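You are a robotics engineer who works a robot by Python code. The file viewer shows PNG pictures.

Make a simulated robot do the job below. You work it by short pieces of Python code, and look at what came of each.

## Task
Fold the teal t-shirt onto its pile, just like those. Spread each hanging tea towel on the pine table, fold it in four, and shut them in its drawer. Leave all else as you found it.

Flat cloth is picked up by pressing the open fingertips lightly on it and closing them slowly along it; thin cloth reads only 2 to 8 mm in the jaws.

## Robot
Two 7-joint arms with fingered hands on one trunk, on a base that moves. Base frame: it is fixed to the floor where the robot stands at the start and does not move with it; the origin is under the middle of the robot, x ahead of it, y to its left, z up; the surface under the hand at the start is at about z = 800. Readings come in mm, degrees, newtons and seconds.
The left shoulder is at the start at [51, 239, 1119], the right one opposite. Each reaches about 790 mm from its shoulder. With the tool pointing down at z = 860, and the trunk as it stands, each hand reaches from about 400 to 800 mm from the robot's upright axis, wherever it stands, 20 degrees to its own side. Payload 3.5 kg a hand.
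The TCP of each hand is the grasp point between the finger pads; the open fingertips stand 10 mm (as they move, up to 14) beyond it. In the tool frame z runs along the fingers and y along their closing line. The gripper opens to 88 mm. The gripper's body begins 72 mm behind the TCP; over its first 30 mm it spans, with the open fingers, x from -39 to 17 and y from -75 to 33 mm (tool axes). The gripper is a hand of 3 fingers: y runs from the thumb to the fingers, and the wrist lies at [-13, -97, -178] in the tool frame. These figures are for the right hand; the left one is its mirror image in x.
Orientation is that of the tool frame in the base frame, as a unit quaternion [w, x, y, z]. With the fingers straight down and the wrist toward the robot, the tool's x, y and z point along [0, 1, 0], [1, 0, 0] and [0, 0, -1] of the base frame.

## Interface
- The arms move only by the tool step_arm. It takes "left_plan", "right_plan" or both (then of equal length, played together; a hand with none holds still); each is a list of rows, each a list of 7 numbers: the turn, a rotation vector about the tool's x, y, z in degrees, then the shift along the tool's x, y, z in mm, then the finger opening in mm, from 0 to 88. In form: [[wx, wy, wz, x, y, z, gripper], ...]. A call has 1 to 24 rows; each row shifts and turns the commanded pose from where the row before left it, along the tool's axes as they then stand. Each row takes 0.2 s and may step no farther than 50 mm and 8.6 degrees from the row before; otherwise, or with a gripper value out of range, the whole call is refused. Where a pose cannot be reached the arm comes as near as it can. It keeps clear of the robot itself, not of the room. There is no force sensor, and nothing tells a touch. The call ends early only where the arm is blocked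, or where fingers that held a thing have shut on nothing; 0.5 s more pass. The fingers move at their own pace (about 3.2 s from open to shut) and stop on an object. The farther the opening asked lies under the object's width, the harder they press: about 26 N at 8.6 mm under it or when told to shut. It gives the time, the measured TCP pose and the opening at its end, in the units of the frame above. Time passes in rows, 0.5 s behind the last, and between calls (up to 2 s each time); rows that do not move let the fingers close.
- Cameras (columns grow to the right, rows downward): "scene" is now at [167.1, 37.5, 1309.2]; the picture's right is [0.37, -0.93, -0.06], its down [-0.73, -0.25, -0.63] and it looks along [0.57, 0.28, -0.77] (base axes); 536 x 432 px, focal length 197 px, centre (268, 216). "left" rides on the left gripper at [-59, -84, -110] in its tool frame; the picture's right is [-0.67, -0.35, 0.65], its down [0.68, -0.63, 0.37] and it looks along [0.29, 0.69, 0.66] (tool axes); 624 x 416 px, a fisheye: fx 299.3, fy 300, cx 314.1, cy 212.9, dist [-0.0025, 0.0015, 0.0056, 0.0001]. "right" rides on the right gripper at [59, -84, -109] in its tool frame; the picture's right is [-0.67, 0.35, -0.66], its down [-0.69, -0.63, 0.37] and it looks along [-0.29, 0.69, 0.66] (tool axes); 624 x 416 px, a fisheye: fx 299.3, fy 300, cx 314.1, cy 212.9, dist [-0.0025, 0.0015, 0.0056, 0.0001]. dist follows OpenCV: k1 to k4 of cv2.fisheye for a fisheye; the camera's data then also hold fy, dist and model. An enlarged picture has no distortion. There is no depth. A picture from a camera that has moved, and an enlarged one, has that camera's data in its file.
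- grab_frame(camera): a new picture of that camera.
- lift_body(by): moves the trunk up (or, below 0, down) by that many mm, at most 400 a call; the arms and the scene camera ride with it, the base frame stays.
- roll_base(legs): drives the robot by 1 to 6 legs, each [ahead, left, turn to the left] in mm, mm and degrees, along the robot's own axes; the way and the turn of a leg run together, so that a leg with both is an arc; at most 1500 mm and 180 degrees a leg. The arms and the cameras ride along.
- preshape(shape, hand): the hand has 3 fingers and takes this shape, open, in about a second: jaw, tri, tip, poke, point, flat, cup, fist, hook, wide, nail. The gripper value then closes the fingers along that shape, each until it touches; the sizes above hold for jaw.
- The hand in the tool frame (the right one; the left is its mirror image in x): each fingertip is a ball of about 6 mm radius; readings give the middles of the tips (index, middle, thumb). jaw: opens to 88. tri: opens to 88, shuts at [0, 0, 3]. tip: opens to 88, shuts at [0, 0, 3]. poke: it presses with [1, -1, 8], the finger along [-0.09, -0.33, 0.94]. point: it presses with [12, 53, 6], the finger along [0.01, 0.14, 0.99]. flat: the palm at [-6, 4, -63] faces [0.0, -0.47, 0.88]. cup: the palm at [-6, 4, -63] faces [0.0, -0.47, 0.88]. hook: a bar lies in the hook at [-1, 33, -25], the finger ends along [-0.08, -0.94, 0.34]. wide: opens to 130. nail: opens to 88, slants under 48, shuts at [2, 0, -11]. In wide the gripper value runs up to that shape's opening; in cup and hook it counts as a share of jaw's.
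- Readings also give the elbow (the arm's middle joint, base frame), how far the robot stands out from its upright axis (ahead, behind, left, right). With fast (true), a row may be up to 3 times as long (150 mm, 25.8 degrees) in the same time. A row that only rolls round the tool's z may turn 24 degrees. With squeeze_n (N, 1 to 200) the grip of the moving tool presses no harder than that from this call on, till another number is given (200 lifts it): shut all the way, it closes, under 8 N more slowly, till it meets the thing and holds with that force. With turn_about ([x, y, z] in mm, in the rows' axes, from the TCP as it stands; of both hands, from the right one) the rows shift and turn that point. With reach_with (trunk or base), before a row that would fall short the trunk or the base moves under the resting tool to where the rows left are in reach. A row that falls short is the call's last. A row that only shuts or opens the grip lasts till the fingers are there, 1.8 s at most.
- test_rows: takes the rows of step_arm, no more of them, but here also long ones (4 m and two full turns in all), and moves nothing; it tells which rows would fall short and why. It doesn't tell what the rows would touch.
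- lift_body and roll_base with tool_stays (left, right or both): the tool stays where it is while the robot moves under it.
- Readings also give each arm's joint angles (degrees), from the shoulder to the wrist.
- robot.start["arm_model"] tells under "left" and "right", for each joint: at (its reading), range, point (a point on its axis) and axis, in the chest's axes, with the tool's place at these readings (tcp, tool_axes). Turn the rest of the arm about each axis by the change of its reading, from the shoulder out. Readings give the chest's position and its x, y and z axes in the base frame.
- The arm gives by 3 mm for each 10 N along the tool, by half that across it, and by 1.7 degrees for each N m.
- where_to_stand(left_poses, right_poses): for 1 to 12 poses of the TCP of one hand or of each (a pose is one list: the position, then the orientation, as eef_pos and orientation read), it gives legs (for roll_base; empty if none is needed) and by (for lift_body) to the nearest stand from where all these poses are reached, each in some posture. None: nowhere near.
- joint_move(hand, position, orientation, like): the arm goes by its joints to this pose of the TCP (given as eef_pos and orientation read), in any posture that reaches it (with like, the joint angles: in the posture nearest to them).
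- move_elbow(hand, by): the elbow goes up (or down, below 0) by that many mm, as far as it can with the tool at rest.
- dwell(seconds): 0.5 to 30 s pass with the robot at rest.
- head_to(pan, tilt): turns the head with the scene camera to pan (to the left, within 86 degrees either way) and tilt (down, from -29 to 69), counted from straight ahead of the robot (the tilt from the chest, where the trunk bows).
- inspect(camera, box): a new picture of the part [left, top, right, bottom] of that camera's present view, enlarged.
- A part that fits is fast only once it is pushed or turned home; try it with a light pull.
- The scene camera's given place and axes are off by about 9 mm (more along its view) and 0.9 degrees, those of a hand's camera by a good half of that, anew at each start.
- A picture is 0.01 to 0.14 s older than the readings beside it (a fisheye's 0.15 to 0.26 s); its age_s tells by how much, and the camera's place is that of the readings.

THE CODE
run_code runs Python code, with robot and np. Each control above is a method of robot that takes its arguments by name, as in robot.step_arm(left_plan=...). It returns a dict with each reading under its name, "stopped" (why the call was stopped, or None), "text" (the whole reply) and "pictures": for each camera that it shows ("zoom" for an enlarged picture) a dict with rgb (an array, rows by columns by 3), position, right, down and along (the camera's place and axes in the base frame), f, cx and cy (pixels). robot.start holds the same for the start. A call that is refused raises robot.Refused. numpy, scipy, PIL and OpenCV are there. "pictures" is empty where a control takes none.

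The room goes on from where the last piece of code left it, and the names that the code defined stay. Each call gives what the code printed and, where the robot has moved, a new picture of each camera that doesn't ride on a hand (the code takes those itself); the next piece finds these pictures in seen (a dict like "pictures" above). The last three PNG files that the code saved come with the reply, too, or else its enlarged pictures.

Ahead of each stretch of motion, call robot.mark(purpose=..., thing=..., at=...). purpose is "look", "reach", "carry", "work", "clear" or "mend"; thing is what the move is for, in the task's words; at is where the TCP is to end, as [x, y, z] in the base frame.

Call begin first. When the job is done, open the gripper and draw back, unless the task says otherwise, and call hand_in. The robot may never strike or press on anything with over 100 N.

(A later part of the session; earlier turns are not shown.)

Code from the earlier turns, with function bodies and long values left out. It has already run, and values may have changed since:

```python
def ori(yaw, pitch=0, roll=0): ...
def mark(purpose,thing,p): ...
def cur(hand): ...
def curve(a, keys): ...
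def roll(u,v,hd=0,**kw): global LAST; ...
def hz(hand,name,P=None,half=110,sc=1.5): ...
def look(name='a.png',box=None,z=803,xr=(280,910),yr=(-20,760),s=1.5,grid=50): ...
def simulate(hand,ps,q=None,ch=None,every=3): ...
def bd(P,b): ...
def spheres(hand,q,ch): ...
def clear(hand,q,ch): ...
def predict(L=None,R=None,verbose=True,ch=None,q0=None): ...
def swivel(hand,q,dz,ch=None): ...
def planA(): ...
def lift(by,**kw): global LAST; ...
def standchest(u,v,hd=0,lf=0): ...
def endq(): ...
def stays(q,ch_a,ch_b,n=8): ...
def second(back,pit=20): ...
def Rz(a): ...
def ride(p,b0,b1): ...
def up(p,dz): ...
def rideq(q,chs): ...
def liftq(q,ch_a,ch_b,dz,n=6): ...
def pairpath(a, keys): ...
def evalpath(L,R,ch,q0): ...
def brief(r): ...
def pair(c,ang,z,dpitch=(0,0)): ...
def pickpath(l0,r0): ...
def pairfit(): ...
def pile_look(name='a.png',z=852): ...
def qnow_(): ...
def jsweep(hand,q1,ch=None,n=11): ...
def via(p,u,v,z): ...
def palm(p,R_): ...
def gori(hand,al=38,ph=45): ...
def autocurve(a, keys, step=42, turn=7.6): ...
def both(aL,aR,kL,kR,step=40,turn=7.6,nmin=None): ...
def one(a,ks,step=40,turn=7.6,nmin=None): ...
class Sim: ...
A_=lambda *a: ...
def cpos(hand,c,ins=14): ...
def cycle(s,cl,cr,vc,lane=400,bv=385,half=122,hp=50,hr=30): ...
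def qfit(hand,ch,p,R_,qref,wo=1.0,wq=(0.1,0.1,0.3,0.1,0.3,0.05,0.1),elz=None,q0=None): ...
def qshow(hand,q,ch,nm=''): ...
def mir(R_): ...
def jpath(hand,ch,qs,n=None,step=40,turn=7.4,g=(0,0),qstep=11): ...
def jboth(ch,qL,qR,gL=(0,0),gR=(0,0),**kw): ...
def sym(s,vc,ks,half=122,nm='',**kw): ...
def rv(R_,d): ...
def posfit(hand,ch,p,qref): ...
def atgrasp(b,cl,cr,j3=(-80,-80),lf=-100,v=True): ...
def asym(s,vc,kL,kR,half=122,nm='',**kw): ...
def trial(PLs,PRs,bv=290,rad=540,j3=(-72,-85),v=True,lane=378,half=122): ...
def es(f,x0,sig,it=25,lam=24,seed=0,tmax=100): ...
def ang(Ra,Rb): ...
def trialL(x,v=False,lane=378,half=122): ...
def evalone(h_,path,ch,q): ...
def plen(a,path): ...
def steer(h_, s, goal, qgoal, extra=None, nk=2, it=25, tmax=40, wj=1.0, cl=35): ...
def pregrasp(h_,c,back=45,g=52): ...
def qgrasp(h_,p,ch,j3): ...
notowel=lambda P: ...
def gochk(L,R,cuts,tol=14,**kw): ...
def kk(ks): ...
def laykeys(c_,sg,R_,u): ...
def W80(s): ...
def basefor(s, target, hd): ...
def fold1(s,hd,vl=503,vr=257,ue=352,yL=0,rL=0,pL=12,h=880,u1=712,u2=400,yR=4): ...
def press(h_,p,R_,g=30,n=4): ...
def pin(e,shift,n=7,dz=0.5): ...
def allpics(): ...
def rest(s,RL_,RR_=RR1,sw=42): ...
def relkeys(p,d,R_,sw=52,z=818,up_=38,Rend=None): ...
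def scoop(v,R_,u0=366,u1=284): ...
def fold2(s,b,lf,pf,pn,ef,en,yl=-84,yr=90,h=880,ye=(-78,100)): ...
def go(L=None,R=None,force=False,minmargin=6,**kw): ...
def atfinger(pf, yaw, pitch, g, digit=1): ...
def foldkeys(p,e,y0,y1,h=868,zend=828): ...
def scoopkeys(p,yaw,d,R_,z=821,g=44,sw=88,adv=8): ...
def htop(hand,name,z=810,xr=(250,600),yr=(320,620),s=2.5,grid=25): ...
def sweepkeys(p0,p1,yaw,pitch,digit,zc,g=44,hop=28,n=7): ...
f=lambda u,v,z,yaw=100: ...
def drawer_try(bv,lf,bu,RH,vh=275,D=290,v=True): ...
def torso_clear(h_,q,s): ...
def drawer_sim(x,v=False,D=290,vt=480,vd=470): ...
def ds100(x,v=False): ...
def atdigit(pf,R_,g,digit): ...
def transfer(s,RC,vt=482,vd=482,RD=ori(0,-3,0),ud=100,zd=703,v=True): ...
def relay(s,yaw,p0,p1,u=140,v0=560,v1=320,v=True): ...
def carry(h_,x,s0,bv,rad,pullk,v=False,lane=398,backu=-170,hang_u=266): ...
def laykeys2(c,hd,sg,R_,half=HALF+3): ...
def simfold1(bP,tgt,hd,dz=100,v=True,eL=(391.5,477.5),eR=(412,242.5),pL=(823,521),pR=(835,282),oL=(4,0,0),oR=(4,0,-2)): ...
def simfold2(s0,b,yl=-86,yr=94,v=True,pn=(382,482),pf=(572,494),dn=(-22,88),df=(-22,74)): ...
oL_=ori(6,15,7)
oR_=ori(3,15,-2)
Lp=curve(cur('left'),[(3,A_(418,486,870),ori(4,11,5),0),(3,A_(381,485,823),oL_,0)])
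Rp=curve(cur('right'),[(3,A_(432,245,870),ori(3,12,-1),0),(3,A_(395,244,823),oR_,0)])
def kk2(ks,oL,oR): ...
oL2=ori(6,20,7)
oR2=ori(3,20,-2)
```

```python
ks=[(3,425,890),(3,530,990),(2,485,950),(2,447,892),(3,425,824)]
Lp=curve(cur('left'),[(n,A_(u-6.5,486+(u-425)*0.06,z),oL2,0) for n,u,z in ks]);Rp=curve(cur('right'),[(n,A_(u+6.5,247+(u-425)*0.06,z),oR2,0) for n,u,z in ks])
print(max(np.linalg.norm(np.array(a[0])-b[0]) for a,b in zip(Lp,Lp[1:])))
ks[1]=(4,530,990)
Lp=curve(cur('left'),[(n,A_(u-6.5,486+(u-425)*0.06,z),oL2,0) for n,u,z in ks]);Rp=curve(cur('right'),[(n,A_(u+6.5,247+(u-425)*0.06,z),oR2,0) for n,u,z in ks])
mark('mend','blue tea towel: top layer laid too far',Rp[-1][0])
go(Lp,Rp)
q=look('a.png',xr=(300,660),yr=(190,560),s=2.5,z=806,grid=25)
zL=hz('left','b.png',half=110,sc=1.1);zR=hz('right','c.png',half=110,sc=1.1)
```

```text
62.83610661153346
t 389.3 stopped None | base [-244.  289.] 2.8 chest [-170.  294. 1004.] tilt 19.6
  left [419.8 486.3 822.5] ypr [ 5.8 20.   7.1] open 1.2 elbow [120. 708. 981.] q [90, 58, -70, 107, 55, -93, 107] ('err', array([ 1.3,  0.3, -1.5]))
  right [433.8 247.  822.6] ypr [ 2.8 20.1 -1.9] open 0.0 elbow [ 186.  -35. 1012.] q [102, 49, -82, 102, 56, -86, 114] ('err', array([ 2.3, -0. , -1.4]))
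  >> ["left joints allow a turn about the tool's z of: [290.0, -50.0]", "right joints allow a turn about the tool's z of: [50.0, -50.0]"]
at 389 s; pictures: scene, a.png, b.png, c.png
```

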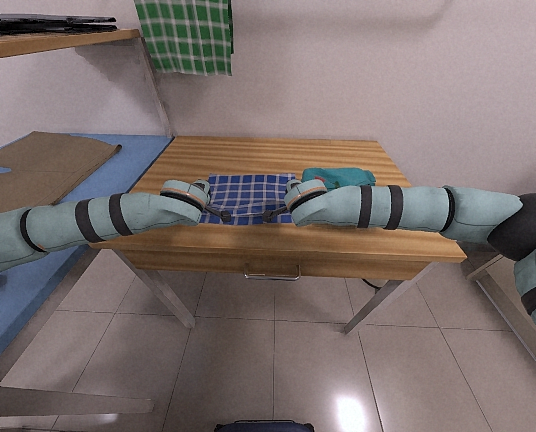

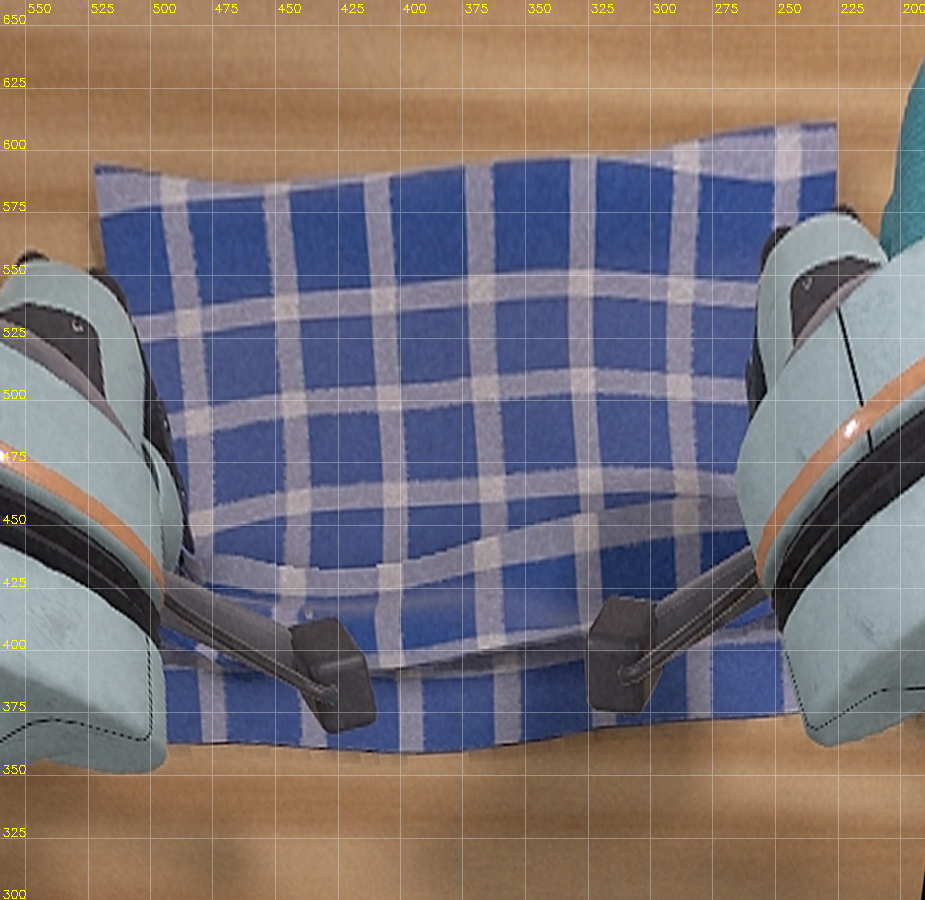

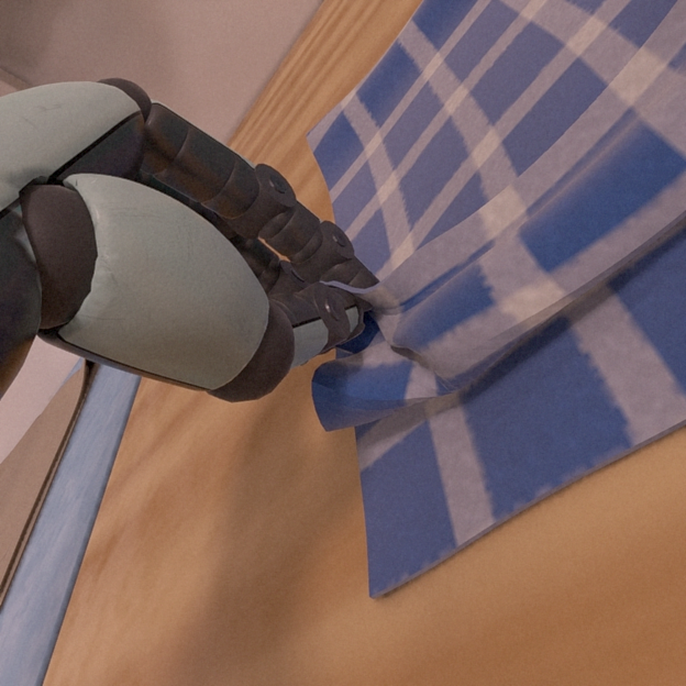

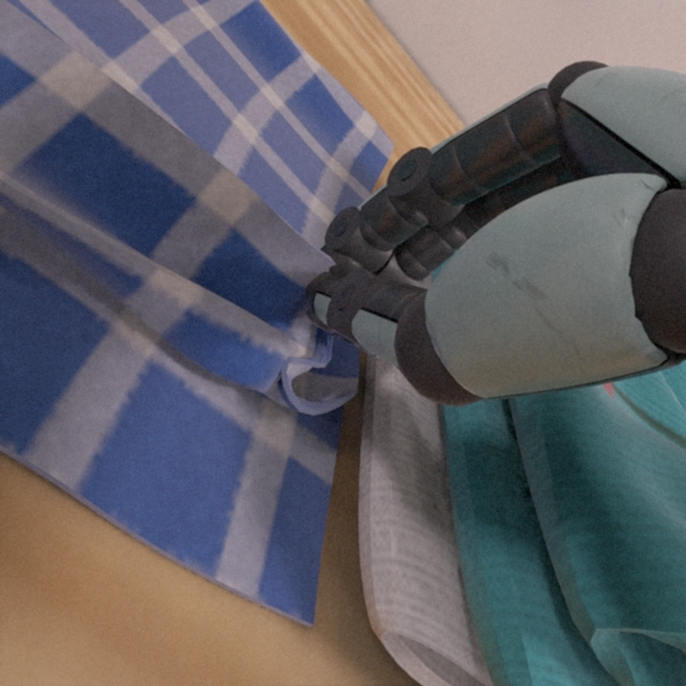

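```python
def path3(ks):
    kl=[(A_(u-6.5,486+(u-425)*0.06,z),ori(6,pt,rl),0) for u,z,pt,rl in ks];kr=[(A_(u+6.5,247+(u-425)*0.06,z),ori(3+yr_,pt,rr_),0) for (u,z,pt,rl),(yr_,rr_) in zip(ks,[(0,-2)]*len(ks))]
    return kl,kr
for top_ in ((640,1005,48,4),(620,1010,45,4)):
    s=Sim();kl,kr=path3([(465,925,30,7),(545,1000,42,5),top_,(545,990,42,5),(475,930,33,7),(446,875,25,7),(432,825,20,7)]);Lp,Rp=s.keys(kl,kr,'redo');print(W80(s),[np.array(s.e['Q'][h_])[:,3].min().round() for h_ in ('left','right')],[np.abs(np.array(s.e['Q'][h_])[:,5]).min().round() for h_ in ('left','right')])
```

```text
redo[19]: err 0.0 margin 34 dq 18 clear (1, 'pile') aa 50 | l [88, 57, -68, 105, 54, -92, 104] el [124, 705, 976] | r [100, 48, -80, 100, 55, -86, 112] el [192, -34, 1005]
{'pile': 1, 'post2': 45, 'hump': 30} [np.float64(49.0), np.float64(36.0)] [np.float64(47.0), np.float64(41.0)]
redo[17]: err 0.0 margin 37 dq 17 clear (1, 'pile') aa 50 | l [88, 57, -68, 105, 54, -92, 105] el [124, 705, 977] | r [100, 48, -81, 100, 55, -86, 113] el [192, -34, 1006]
{'pile': 1, 'post2': 45, 'hump': 30} [np.float64(57.0), np.float64(47.0)] [np.float64(54.0), np.float64(49.0)]
at 389 s; pictures: none, as the robot has not moved
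```

```python
s=Sim();kl,kr=path3([(468,925,30,7),(548,995,42,5),(655,990,50,4)]);Lp,Rp=s.keys(kl,kr,'open');print(W80(s))
mark('mend','blue tea towel: top layer laid too far',Rp[-1][0])
go(Lp,Rp)
q=look('a.png',xr=(300,760),yr=(190,560),s=2.2,z=803,grid=25)
zL=hz('left','b.png',P=A_(600,480,850),half=130,sc=1.1);zR=hz('right','c.png',P=A_(610,270,850),half=130,sc=1.1)
```

```text
open[9]: err 0.2 margin 18 dq 32 clear (31, 'pile') aa 50 | l [106, 35, -71, 40, 18, -41, 89] el [180, 575, 1019] | r [113, 18, -84, 20, 25, -31, 91] el [198, 134, 1026]
{'pile': 31, 'post2': 46, 'hump': 46}
Traceback (most recent call last):
  File "code221", line 3, in <module>
    go(Lp,Rp)
    ~~^^^^^^^
  File "code138", line 5, in go
    if e['err']>1.5 or e['margin']<minmargin or e['dq']>32: raise RuntimeError('near joint limits, not moved: '+str(brief(e)))
                                                            ^^^^^^^^^^^^^^^^^^^^^^^^^^^^^^^^^^^^^^^^^^^^^^^^^^^^^^^^^^^^^^^^^^
RuntimeError: near joint limits, not moved: {'err': np.float64(0.3), 'margin': 14, 'dq': 35, 'clear': ('pile', 31)}
at 389 s; pictures: none, as the robot has not moved
```

```python
s=Sim();kl,kr=path3([(468,925,30,7),(548,995,42,5),(643,992,50,4)]);Lp,Rp=s.keys(kl,kr,'open',nmin=[3,3,4]);print(W80(s))
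go(Lp,Rp)
q=look('a.png',xr=(300,760),yr=(190,560),s=2.2,z=803,grid=25)
zL=hz('left','b.png',P=A_(600,480,850),half=130,sc=1.1);zR=hz('right','c.png',P=A_(610,270,850),half=130,sc=1.1)
```

```text
open[10]: err 0.0 margin 33 dq 14 clear (31, 'pile') aa 50 | l [105, 38, -70, 48, 19, -46, 91] el [176, 595, 1019] | r [112, 25, -83, 35, 24, -41, 97] el [204, 97, 1034]
{'pile': 31, 'post2': 46, 'hump': 46}
t 392.5 stopped None | base [-244.  289.] 2.8 chest [-169.  294. 1004.] tilt 19.6
  left [637.9 499.2 990.7] ypr [ 5.9 49.9  4. ] open 1.2 elbow [ 172.  596. 1019.] q [106, 38, -70, 48, 19, -46, 90] ('err', array([ 1.4,  0.1, -1.3]))
  right [653.6 261.  990.9] ypr [ 2.9 49.9 -2.1] open 0.0 elbow [ 198.  103. 1032.] q [113, 25, -81, 33, 23, -39, 95] ('err', array([ 4.1,  1. , -1.1]))
  >> ["left joints allow a turn about the tool's z of: [30.0, -30.0]", "right joints allow a turn about the tool's z of: [10.0, -30.0]"]
at 393 s; pictures: scene, a.png, b.png, c.png
```

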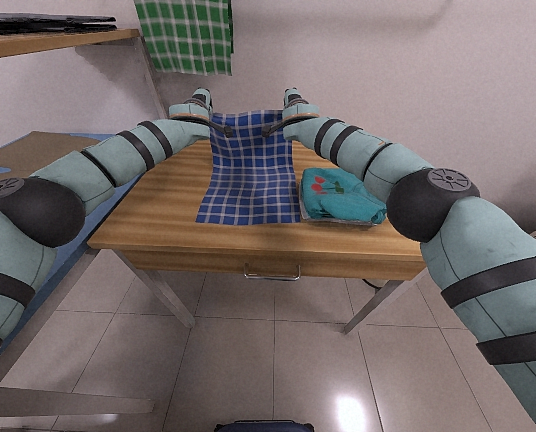

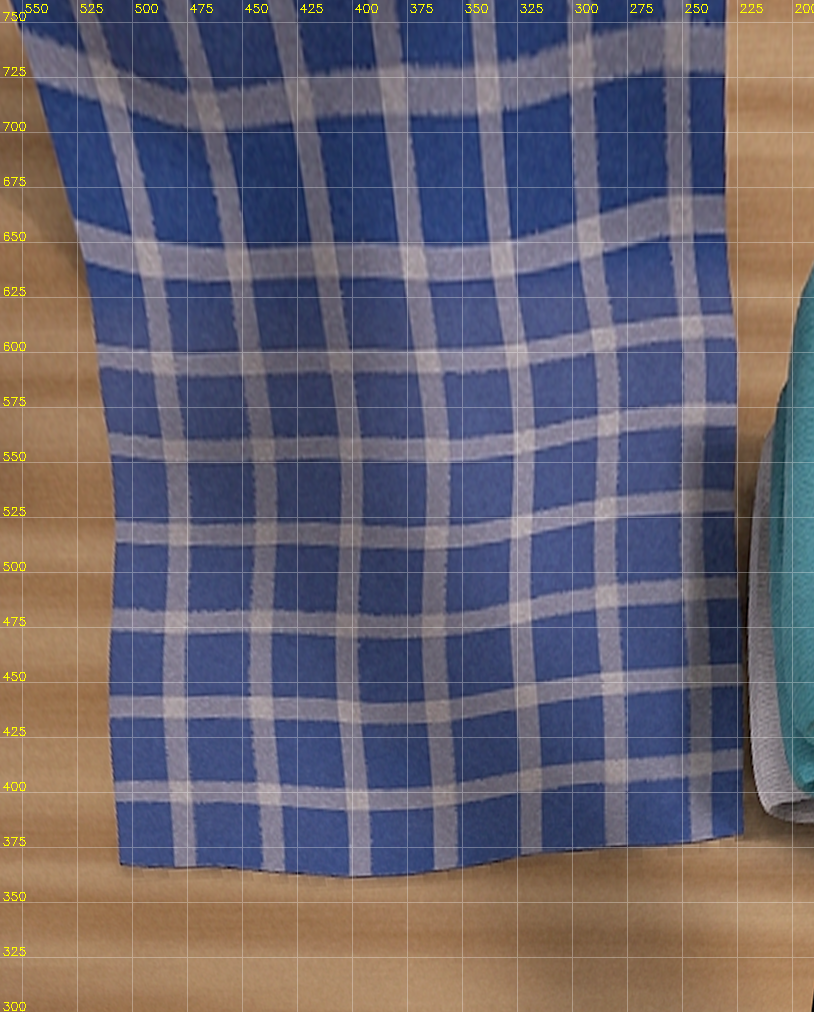

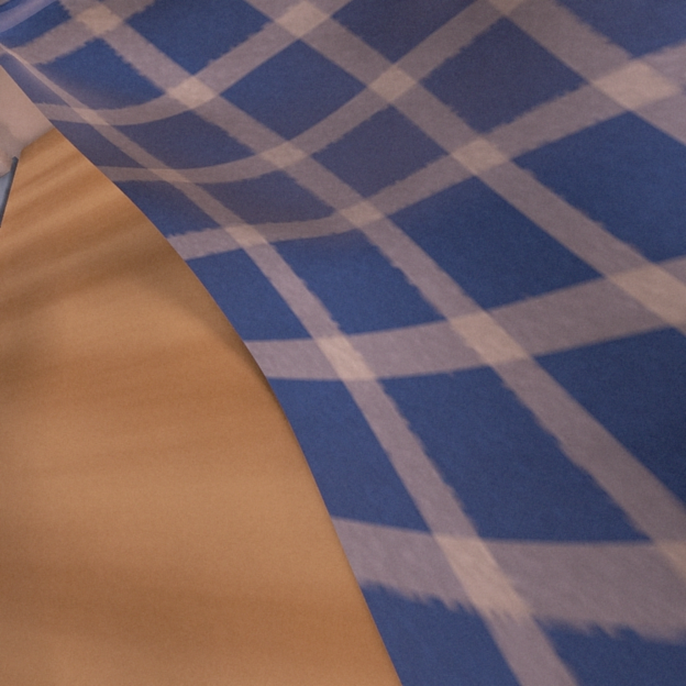

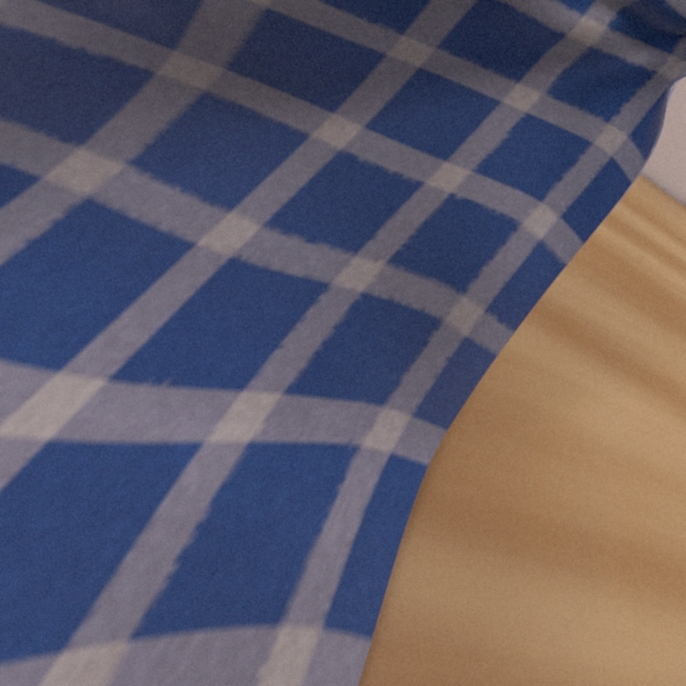

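```python
s=Sim();kl,kr=path3([(575,970,44,5),(478,882,33,7),(416,825,22,7)]);Lp,Rp=s.keys(kl,kr,'fold',nmin=[2,4,4]);print(W80(s))
mark('work','blue tea towel: first fold',Rp[-1][0])
go(Lp,Rp)
q=look('a.png',xr=(300,660),yr=(190,560),s=2.5,z=806,grid=25)
zL=hz('left','b.png',half=110,sc=1.1);zR=hz('right','c.png',half=110,sc=1.1)
```

```text
fold[10]: err 0.0 margin 34 dq 23 clear (5, 'pile') aa 50 | l [85, 58, -66, 110, 52, -96, 108] el [117, 712, 966] | r [96, 48, -77, 105, 53, -92, 115] el [188, -42, 989]
{'pile': 5, 'post2': 39, 'hump': 28}
t 396.4 stopped None | base [-244.  289.] 2.8 chest [-171.  294. 1006.] tilt 19.5
  left [411.1 485.  823.3] ypr [ 5.6 22.1  7.2] open 1.0 elbow [114. 711. 966.] q [86, 58, -66, 110, 52, -96, 108] ('err', array([ 1.6, -0.5, -1.7]))
  right [424.2 246.7 823.4] ypr [ 3.1 21.8 -1.8] open 0.0 elbow [182. -41. 999.] q [98, 50, -79, 104, 53, -90, 116] ('err', array([ 1.7,  0.2, -1.6]))
  >> ["left joints allow a turn about the tool's z of: [300.0, -50.0]", "right joints allow a turn about the tool's z of: [50.0, -60.0]"]
at 396 s; pictures: scene, a.png, b.png, c.png
```

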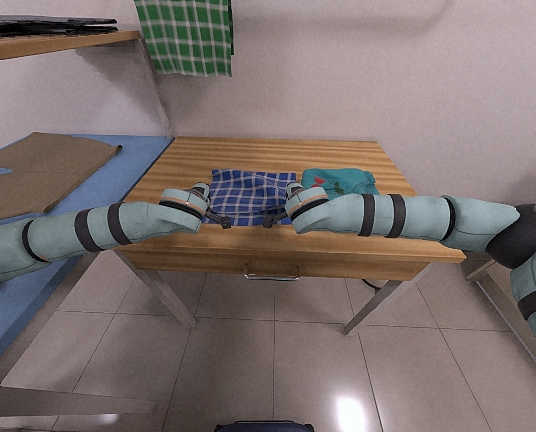

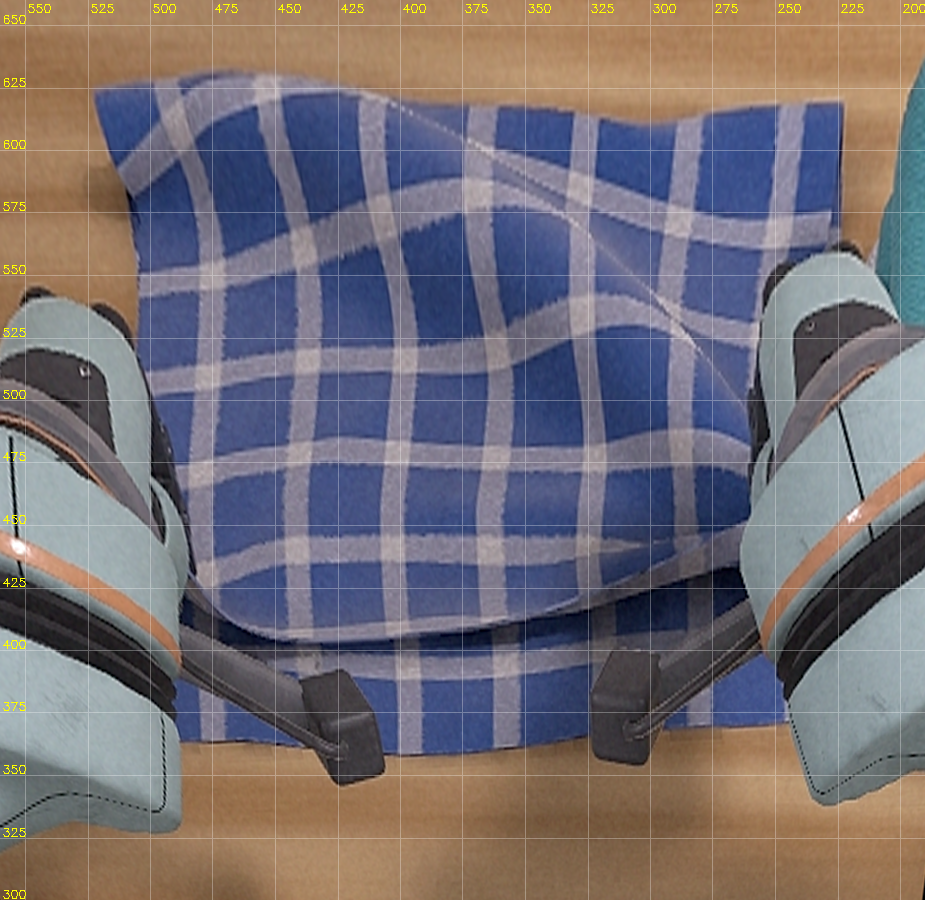

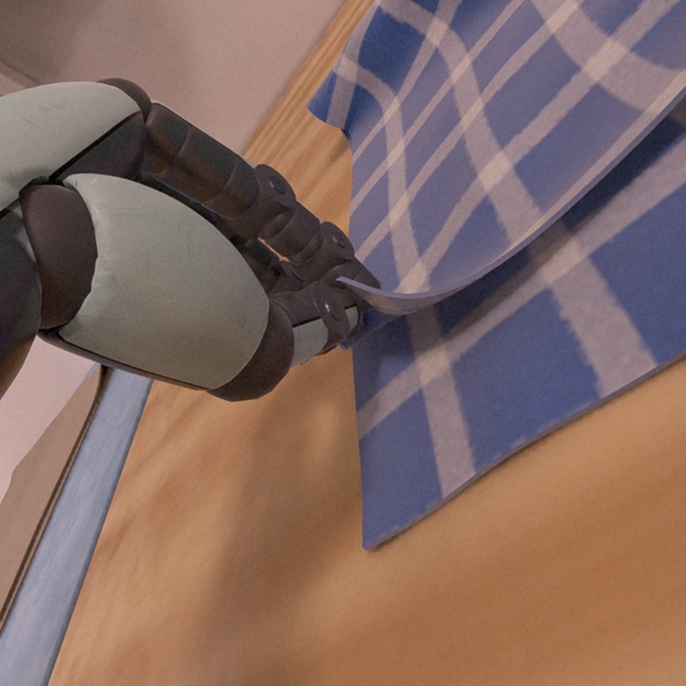

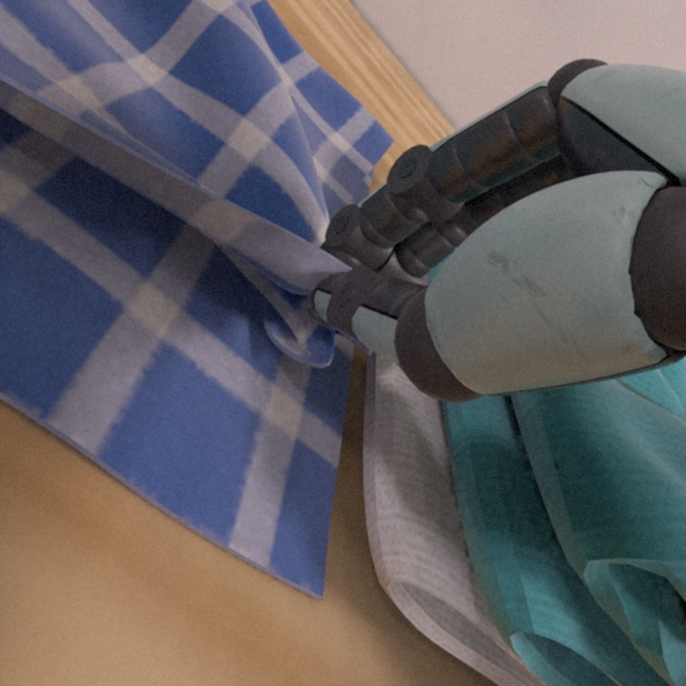

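```python
oL2=ori(6,20,7);oR2=ori(3,20,-2)
Lp=curve(cur('left'),[(4,A_(383,487,823),oL2,0)]);Rp=curve(cur('right'),[(4,A_(399,245,823),oR2,0)])
go(Lp,Rp)
q=look('a.png',xr=(300,660),yr=(190,560),s=2.5,z=806,grid=25)
zL=hz('left','b.png',half=110,sc=1.1);zR=hz('right','c.png',half=110,sc=1.1)
```

```text
t 397.7 stopped None | base [-244.  289.] 2.8 chest [-171.  294. 1005.] tilt 19.5
  left [383.9 486.8 821.5] ypr [ 5.9 20.1  7.2] open 1.0 elbow [108. 721. 972.] q [86, 60, -66, 115, 56, -101, 111] ('err', array([ 0.9, -0.2, -1.5]))
  right [400.8 245.7 822.3] ypr [ 3.1 19.9 -1.8] open 0.0 elbow [ 180.  -47. 1005.] q [99, 51, -80, 109, 57, -93, 119] ('err', array([ 1.8,  0.7, -0.7]))
  >> ["left joints allow a turn about the tool's z of: [300.0, -40.0]", "right joints allow a turn about the tool's z of: [40.0, -60.0]"]
at 398 s; pictures: scene, a.png, b.png, c.png
```

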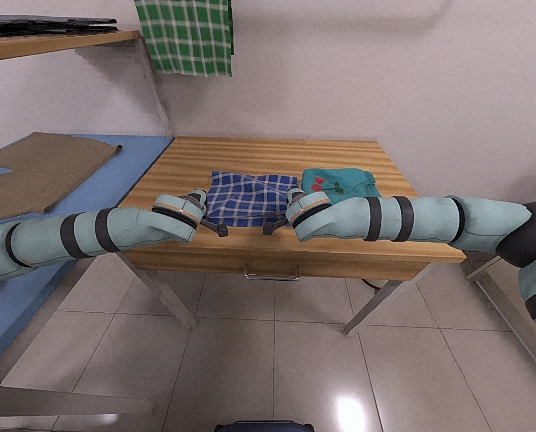

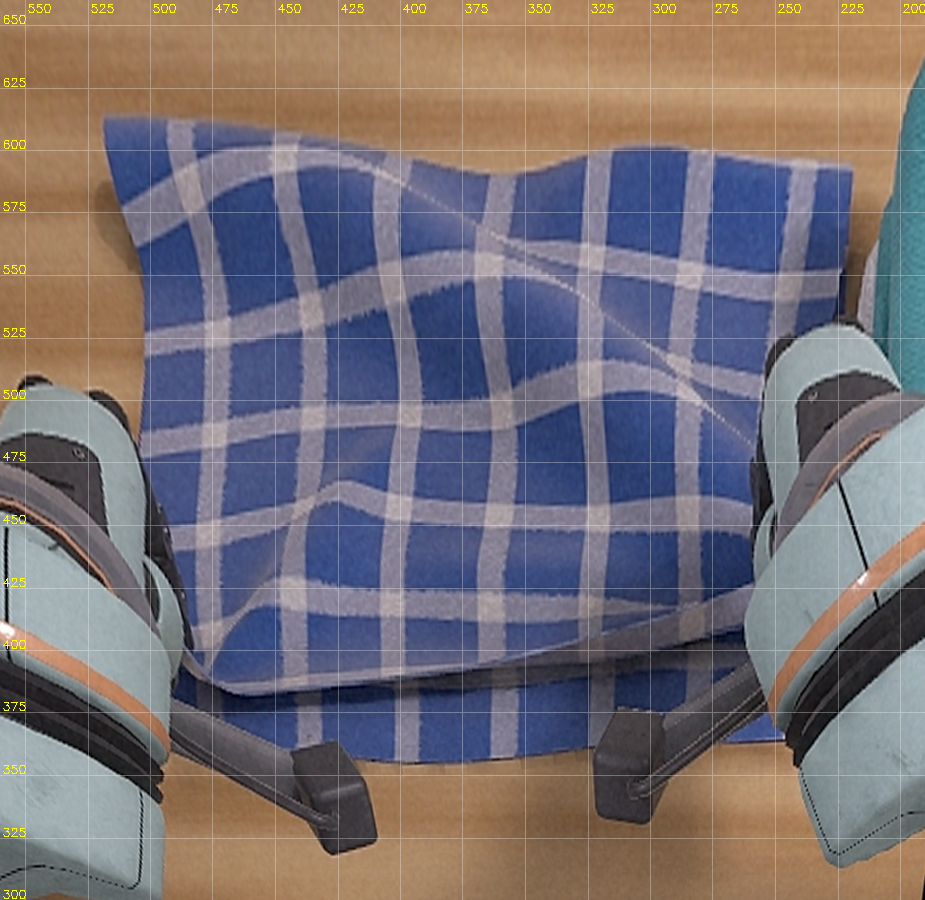

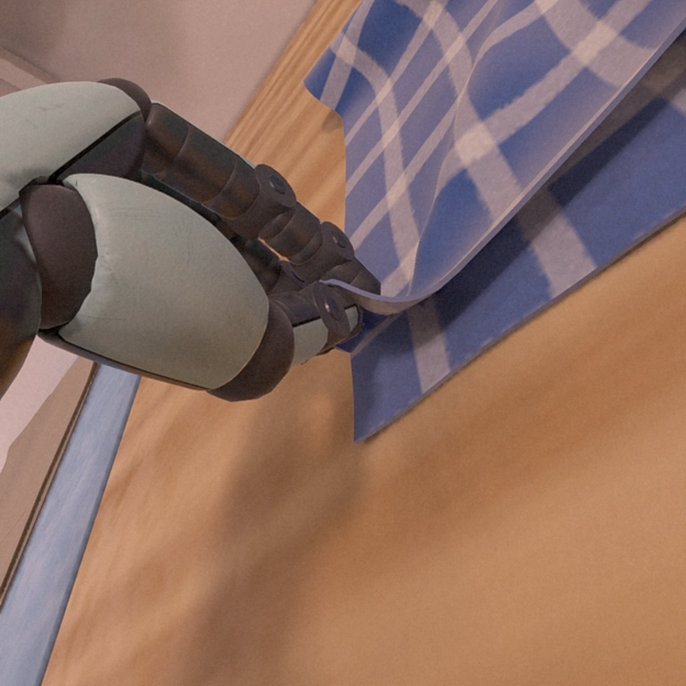

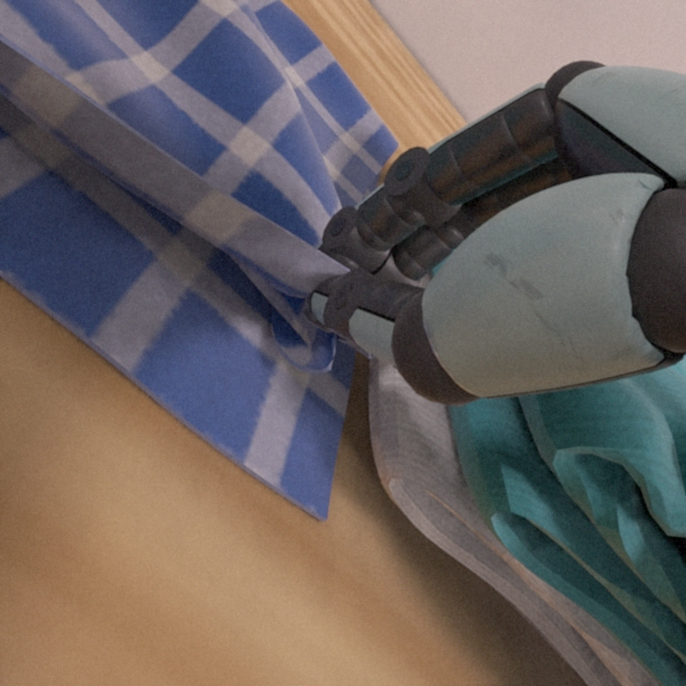

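```python
Lp=curve(cur('left'),[(5,A_(371,487,824),oL2,24),(3,A_(361,487,824),oL2,24)]);Rp=curve(cur('right'),[(5,A_(388,245,822),ori(3,12,-2),24),(3,A_(362,245,820),ori(3,8,-2),24)])
s=Sim();s.arms(Lp,Rp);print(W80(s))
go(Lp,Rp)
q=look('a.png',xr=(300,660),yr=(190,560),s=2.5,z=806,grid=25)
zL=hz('left','b.png',half=110,sc=1.1);zR=hz('right','c.png',half=110,sc=1.1)
```

```text
arms[8]: err 0.0 margin 23 dq 2 clear (19, 'pile') aa 54 | l [84, 62, -66, 121, 57, -104, 115] el [104, 729, 973] | r [102, 51, -79, 111, 74, -97, 117] el [187, -47, 1019]
{'pile': 19, 'post2': 22, 'hump': 31}
t 399.7 stopped None | base [-244.  289.] 2.8 chest [-171.  294. 1005.] tilt 19.5
  left [362.5 487.2 822.3] ypr [ 5.9 20.   7.2] open 22.6 elbow [102. 729. 971.] q [85, 62, -66, 120, 58, -105, 115] ('err', array([ 1.5,  0.2, -1.7]))
  right [364.  244.6 818.9] ypr [ 2.9  8.1 -1.8] open 23.5 elbow [ 180.  -49. 1019.] q [102, 52, -78, 111, 73, -96, 117] ('err', array([ 2. , -0.4, -1.1]))
  >> ["left joints allow a turn about the tool's z of: [310.0, -30.0]", "right joints allow a turn about the tool's z of: [40.0, -170.0]"]
at 400 s; pictures: scene, a.png, b.png, c.png
```

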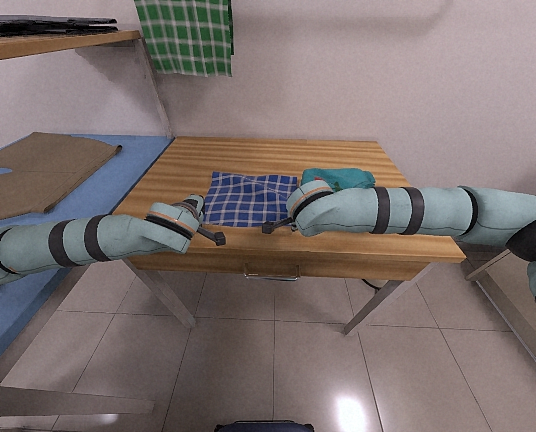

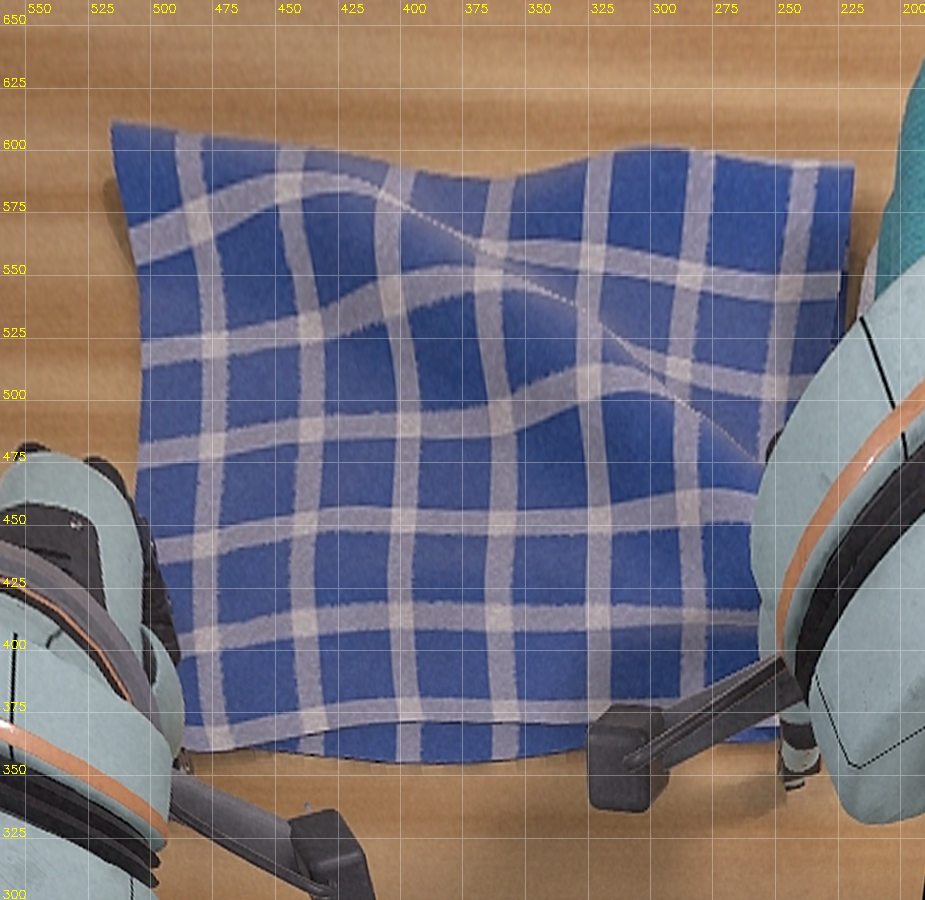

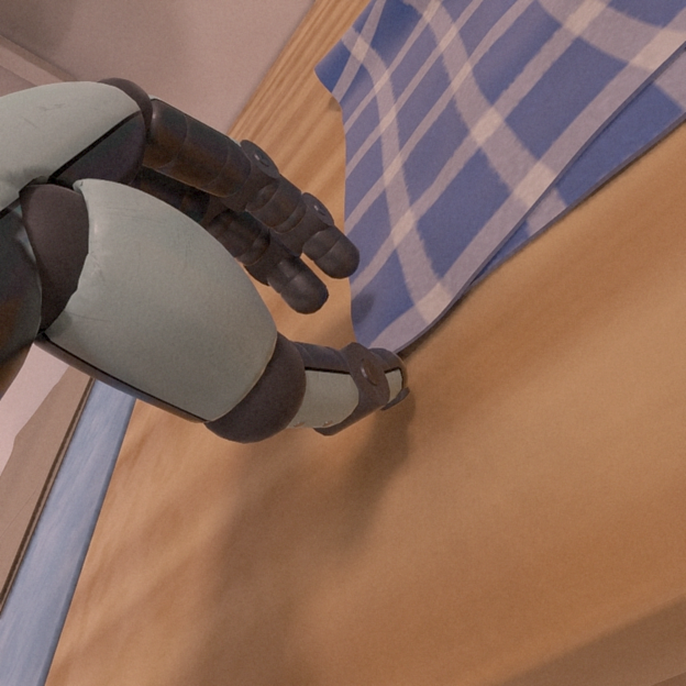

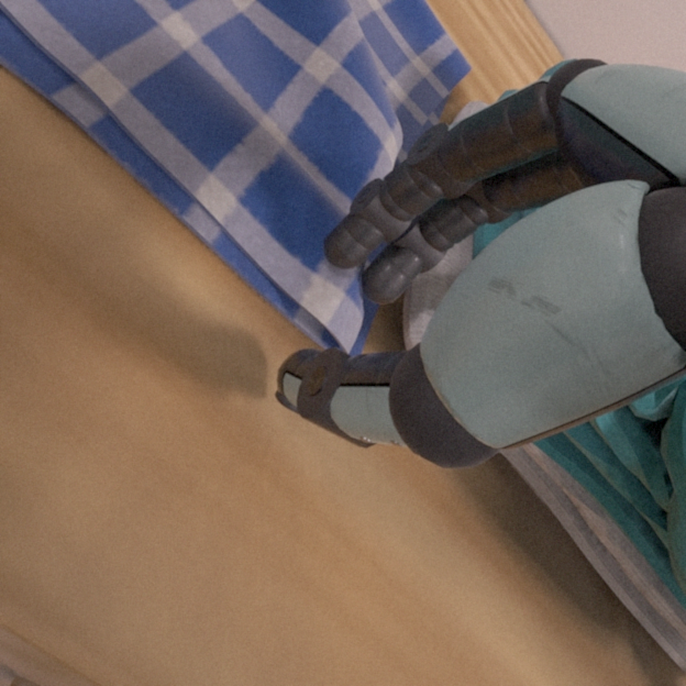

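```python
q_old=q
s=Sim()
kl=[(A_(385,490,862),ori(-8,12,4),26),(A_(430,520,880),ori(-45,2,0),26)];kr=[(A_(360,262,858),ori(14,5,0),36),(A_(320,310,875),ori(55,0,0),56)]
Lr,Rr_=s.keys(kl,kr,'rise');print(W80(s))
s.body((-130,305,0),nm='fwd');print([s.p[h_][0].round() for h_ in s.p])
s.keys([(A_(565,500,872),ori(-86,0,0),28)],[(A_(420,310,817),ori(70,0,0),56)],'down');print(W80(s))
s.keys(None,[(A_(580,300,817),ori(85,0,0),56),(A_(575,310,860),ori(88,0,0),40)],'stroke');print(W80(s))
s.keys([(A_(560,490,830),ori(-86,0,0),28),(A_(560,490,811),ori(-86,0,0),28)],[(A_(400,440,865),ori(92,0,0),28),(A_(385,483,811),ori(92,0,0),28)],'to pinch');print(W80(s))
```

```text
rise[9]: err 0.0 margin 25 dq 14 clear (3, 'post2') aa 68 | l [92, 64, -56, 78, 117, -72, 5] el [110, 725, 1011] | r [102, 52, -66, 104, 98, -72, 46] el [186, -48, 1026]
{'pile': 49, 'shelf': 54, 'post2': 3, 'flour': 55, 'hump': 50}
fwd: err 0.0 margin 40 dq 0 clear (43, 'upper', 'post2') aa 999 | l [92, 64, -56, 78, 117, -72, 5] el [245, 723, 1011] | r [102, 52, -66, 104, 98, -72, 46] el [284, -53, 1026]
[array([555., 503., 880.]), array([435., 299., 875.])]
down[6]: err 0.0 margin 21 dq 8 clear (29, 'pile') aa 220 | l [98, 47, -52, 42, 143, -106, -35] el [291, 643, 1006] | r [93, 48, -65, 101, 101, -67, 21] el [284, -48, 979]
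{'pile': 29, 'hump': 51}
stroke[7]: err 3.3 margin 9 dq 22 clear (23, 'pile') aa 197 | l [98, 47, -52, 42, 143, -106, -35] el [291, 643, 1006] | r [111, 14, -54, 11, 134, -96, -41] el [301, 143, 1026]
{'pile': 23, 'hump': 35}
to pinch[8]: err 0.0 margin 22 dq 36 clear (28, 'hump') aa 97 | l [91, 46, -52, 47, 138, -97, -40] el [286, 649, 972] | r [101, 17, -65, 73, 110, -71, 1] el [303, 118, 967]
{'pile': 52, 'hump': 28}
at 400 s; pictures: none, as the robot has not moved
```

```python
for bu in (-115,-100):
    s=Sim()
    kl=[(A_(400,485,868),ori(0,10,6),26)];kr=[(A_(358,262,858),ori(14,5,0),36),(A_(310,305,868),ori(45,0,0),56)]
    Lr,Rr_=s.keys([(A_(372,486,858),ori(4,16,7),26),(A_(415,485,875),ori(-10,6,6),26)],kr,'rise');print(W80(s))
    s.body((bu,305,0),nm='fwd');print([s.p[h_][0].round() for h_ in s.p])
    s.keys([(A_(565,500,872),ori(-55,0,0),28)],[(A_(425,305,817),ori(58,0,0),56)],'down');print(W80(s))
    s.keys([(A_(565,500,872),ori(-80,0,0),28),(A_(562,495,860),ori(-86,0,0),28)],[(A_(565,300,817),ori(72,0,0),56),(A_(555,310,860),ori(78,0,0),40)],'stroke');print(W80(s))
    s.keys([(A_(560,490,830),ori(-86,0,0),28),(A_(560,490,811),ori(-86,0,0),28)],[(A_(400,440,865),ori(92,0,0),28),(A_(385,483,811),ori(92,0,0),28)],'to pinch');print(W80(s))
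    s=simfold2(s,s.b,v=False,pn=(385,483),pf=(560,490));print()
```

```text
rise[7]: err 0.0 margin 25 dq 8 clear (24, 'post2') aa 60 | l [92, 62, -59, 100, 80, -84, 72] el [116, 717, 1008] | r [103, 52, -69, 110, 92, -75, 64] el [185, -52, 1030]
{'pile': 55, 'post2': 24, 'hump': 55}
fwd: err 0.0 margin 34 dq 0 clear (53, 'upper', 'post2') aa 999 | l [92, 62, -59, 100, 80, -84, 72] el [266, 715, 1008] | r [103, 52, -69, 110, 92, -75, 64] el [297, -56, 1030]
[array([553., 469., 875.]), array([440., 294., 868.])]
down[6]: err 0.0 margin 34 dq 13 clear (27, 'pile') aa 122 | l [89, 60, -50, 74, 120, -80, -1] el [268, 713, 994] | r [94, 50, -68, 108, 91, -67, 42] el [296, -57, 989]
{'pile': 27, 'hump': 51}
stroke[6]: err 0.0 margin 25 dq 19 clear (22, 'pile') aa 192 | l [92, 49, -47, 54, 139, -103, -31] el [295, 666, 986] | r [101, 33, -59, 56, 124, -81, -14] el [323, 38, 998]
{'pile': 22, 'hump': 30}
to pinch[8]: err 0.0 margin 25 dq 12 clear (26, 'hump') aa 97 | l [87, 48, -47, 55, 135, -98, -35] el [291, 666, 960] | r [101, 18, -67, 77, 109, -68, 4] el [320, 112, 972]
{'pile': 48, 'hump': 26}
[-115.  305.    0.] {'pile': 27, 'hump': 24} {'err': np.float64(1.4914924969507183e-07), 'margin': 21, 'dq': 9, 'clear': 24, 'aa': np.float64(79.54449044752221)}

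rise[7]: err 0.0 margin 25 dq 8 clear (24, 'post2') aa 60 | l [92, 62, -59, 100, 80, -84, 72] el [116, 717, 1008] | r [103, 52, -69, 110, 92, -75, 64] el [185, -52, 1030]
{'pile': 55, 'post2': 24, 'hump': 55}
fwd: err 0.0 margin 34 dq 0 clear (55, 'upper', 'post2') aa 999 | l [92, 62, -59, 100, 80, -84, 72] el [281, 715, 1008] | r [103, 52, -69, 110, 92, -75, 64] el [312, -56, 1030]
[array([568., 469., 875.]), array([455., 294., 868.])]
down[6]: err 0.0 margin 32 dq 13 clear (27, 'pile') aa 122 | l [87, 62, -50, 80, 119, -79, 1] el [274, 725, 995] | r [94, 51, -68, 112, 89, -67, 46] el [309, -61, 990]
{'pile': 27, 'hump': 51}
stroke[6]: err 0.0 margin 25 dq 19 clear (22, 'pile') aa 192 | l [90, 53, -47, 61, 139, -101, -29] el [301, 683, 984] | r [101, 35, -60, 63, 123, -79, -10] el [336, 22, 997]
{'pile': 22, 'hump': 27}
to pinch[8]: err 0.0 margin 25 dq 10 clear (24, 'hump') aa 97 | l [85, 51, -47, 62, 135, -95, -33] el [297, 683, 957] | r [102, 19, -69, 81, 107, -67, 7] el [335, 107, 974]
{'pile': 43, 'hump': 24}
[-100.  305.    0.] {'pile': 27, 'hump': 22} {'err': np.float64(1.2509175751281292e-07), 'margin': 20, 'dq': 8, 'clear': 22, 'aa': np.float64(86.95455878985598)}
at 400 s; pictures: none, as the robot has not moved
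```

```python
s=Sim();Lr,Rr_=s.keys([(A_(372,486,858),ori(4,16,7),26),(A_(415,485,875),ori(-10,6,6),26)],[(A_(358,262,858),ori(14,5,0),36),(A_(305,305,868),ori(45,0,0),56)],'rise')
mark('clear','blue tea towel, folded once',Rr_[-1][0])
go(Lr,Rr_,quiet=True)
q0_=look('a.png',xr=(300,660),yr=(190,560),s=2.5,z=806,grid=25)
mark('reach','blue tea towel: ridge in the top layer',(425,305,817))
r=roll(-115,305,0)
q1_=look('b.png',xr=(300,660),yr=(190,560),s=2.5,z=806,grid=25)
pr=htop('right','c.png',z=806,xr=(300,660),yr=(190,560),s=2.5,grid=25)
```

```text
rise[7]: err 0.0 margin 25 dq 8 clear (24, 'post2') aa 60 | l [92, 62, -59, 100, 80, -84, 72] el [116, 717, 1008] | r [103, 53, -69, 111, 91, -76, 65] el [184, -53, 1031]
t 403.8 stopped None | base [-118.  307.] -0.2 chest [ -42.  306. 1005.] tilt 19.5
  left [553.8 468.  874. ] ypr [-12.8   5.9   6.1] open 24.7 elbow [ 264.  715. 1005.] q [92, 61, -58, 100, 80, -86, 72] ('err', array([0., 0., 0.]))
  right [435.2 294.  867.7] ypr [42.2 -0.1  0.2] open 55.0 elbow [ 289.  -57. 1030.] q [102, 53, -68, 111, 92, -76, 64] ('err', array([0., 0., 0.]))
at 404 s; pictures: scene, a.png, b.png, c.png
```

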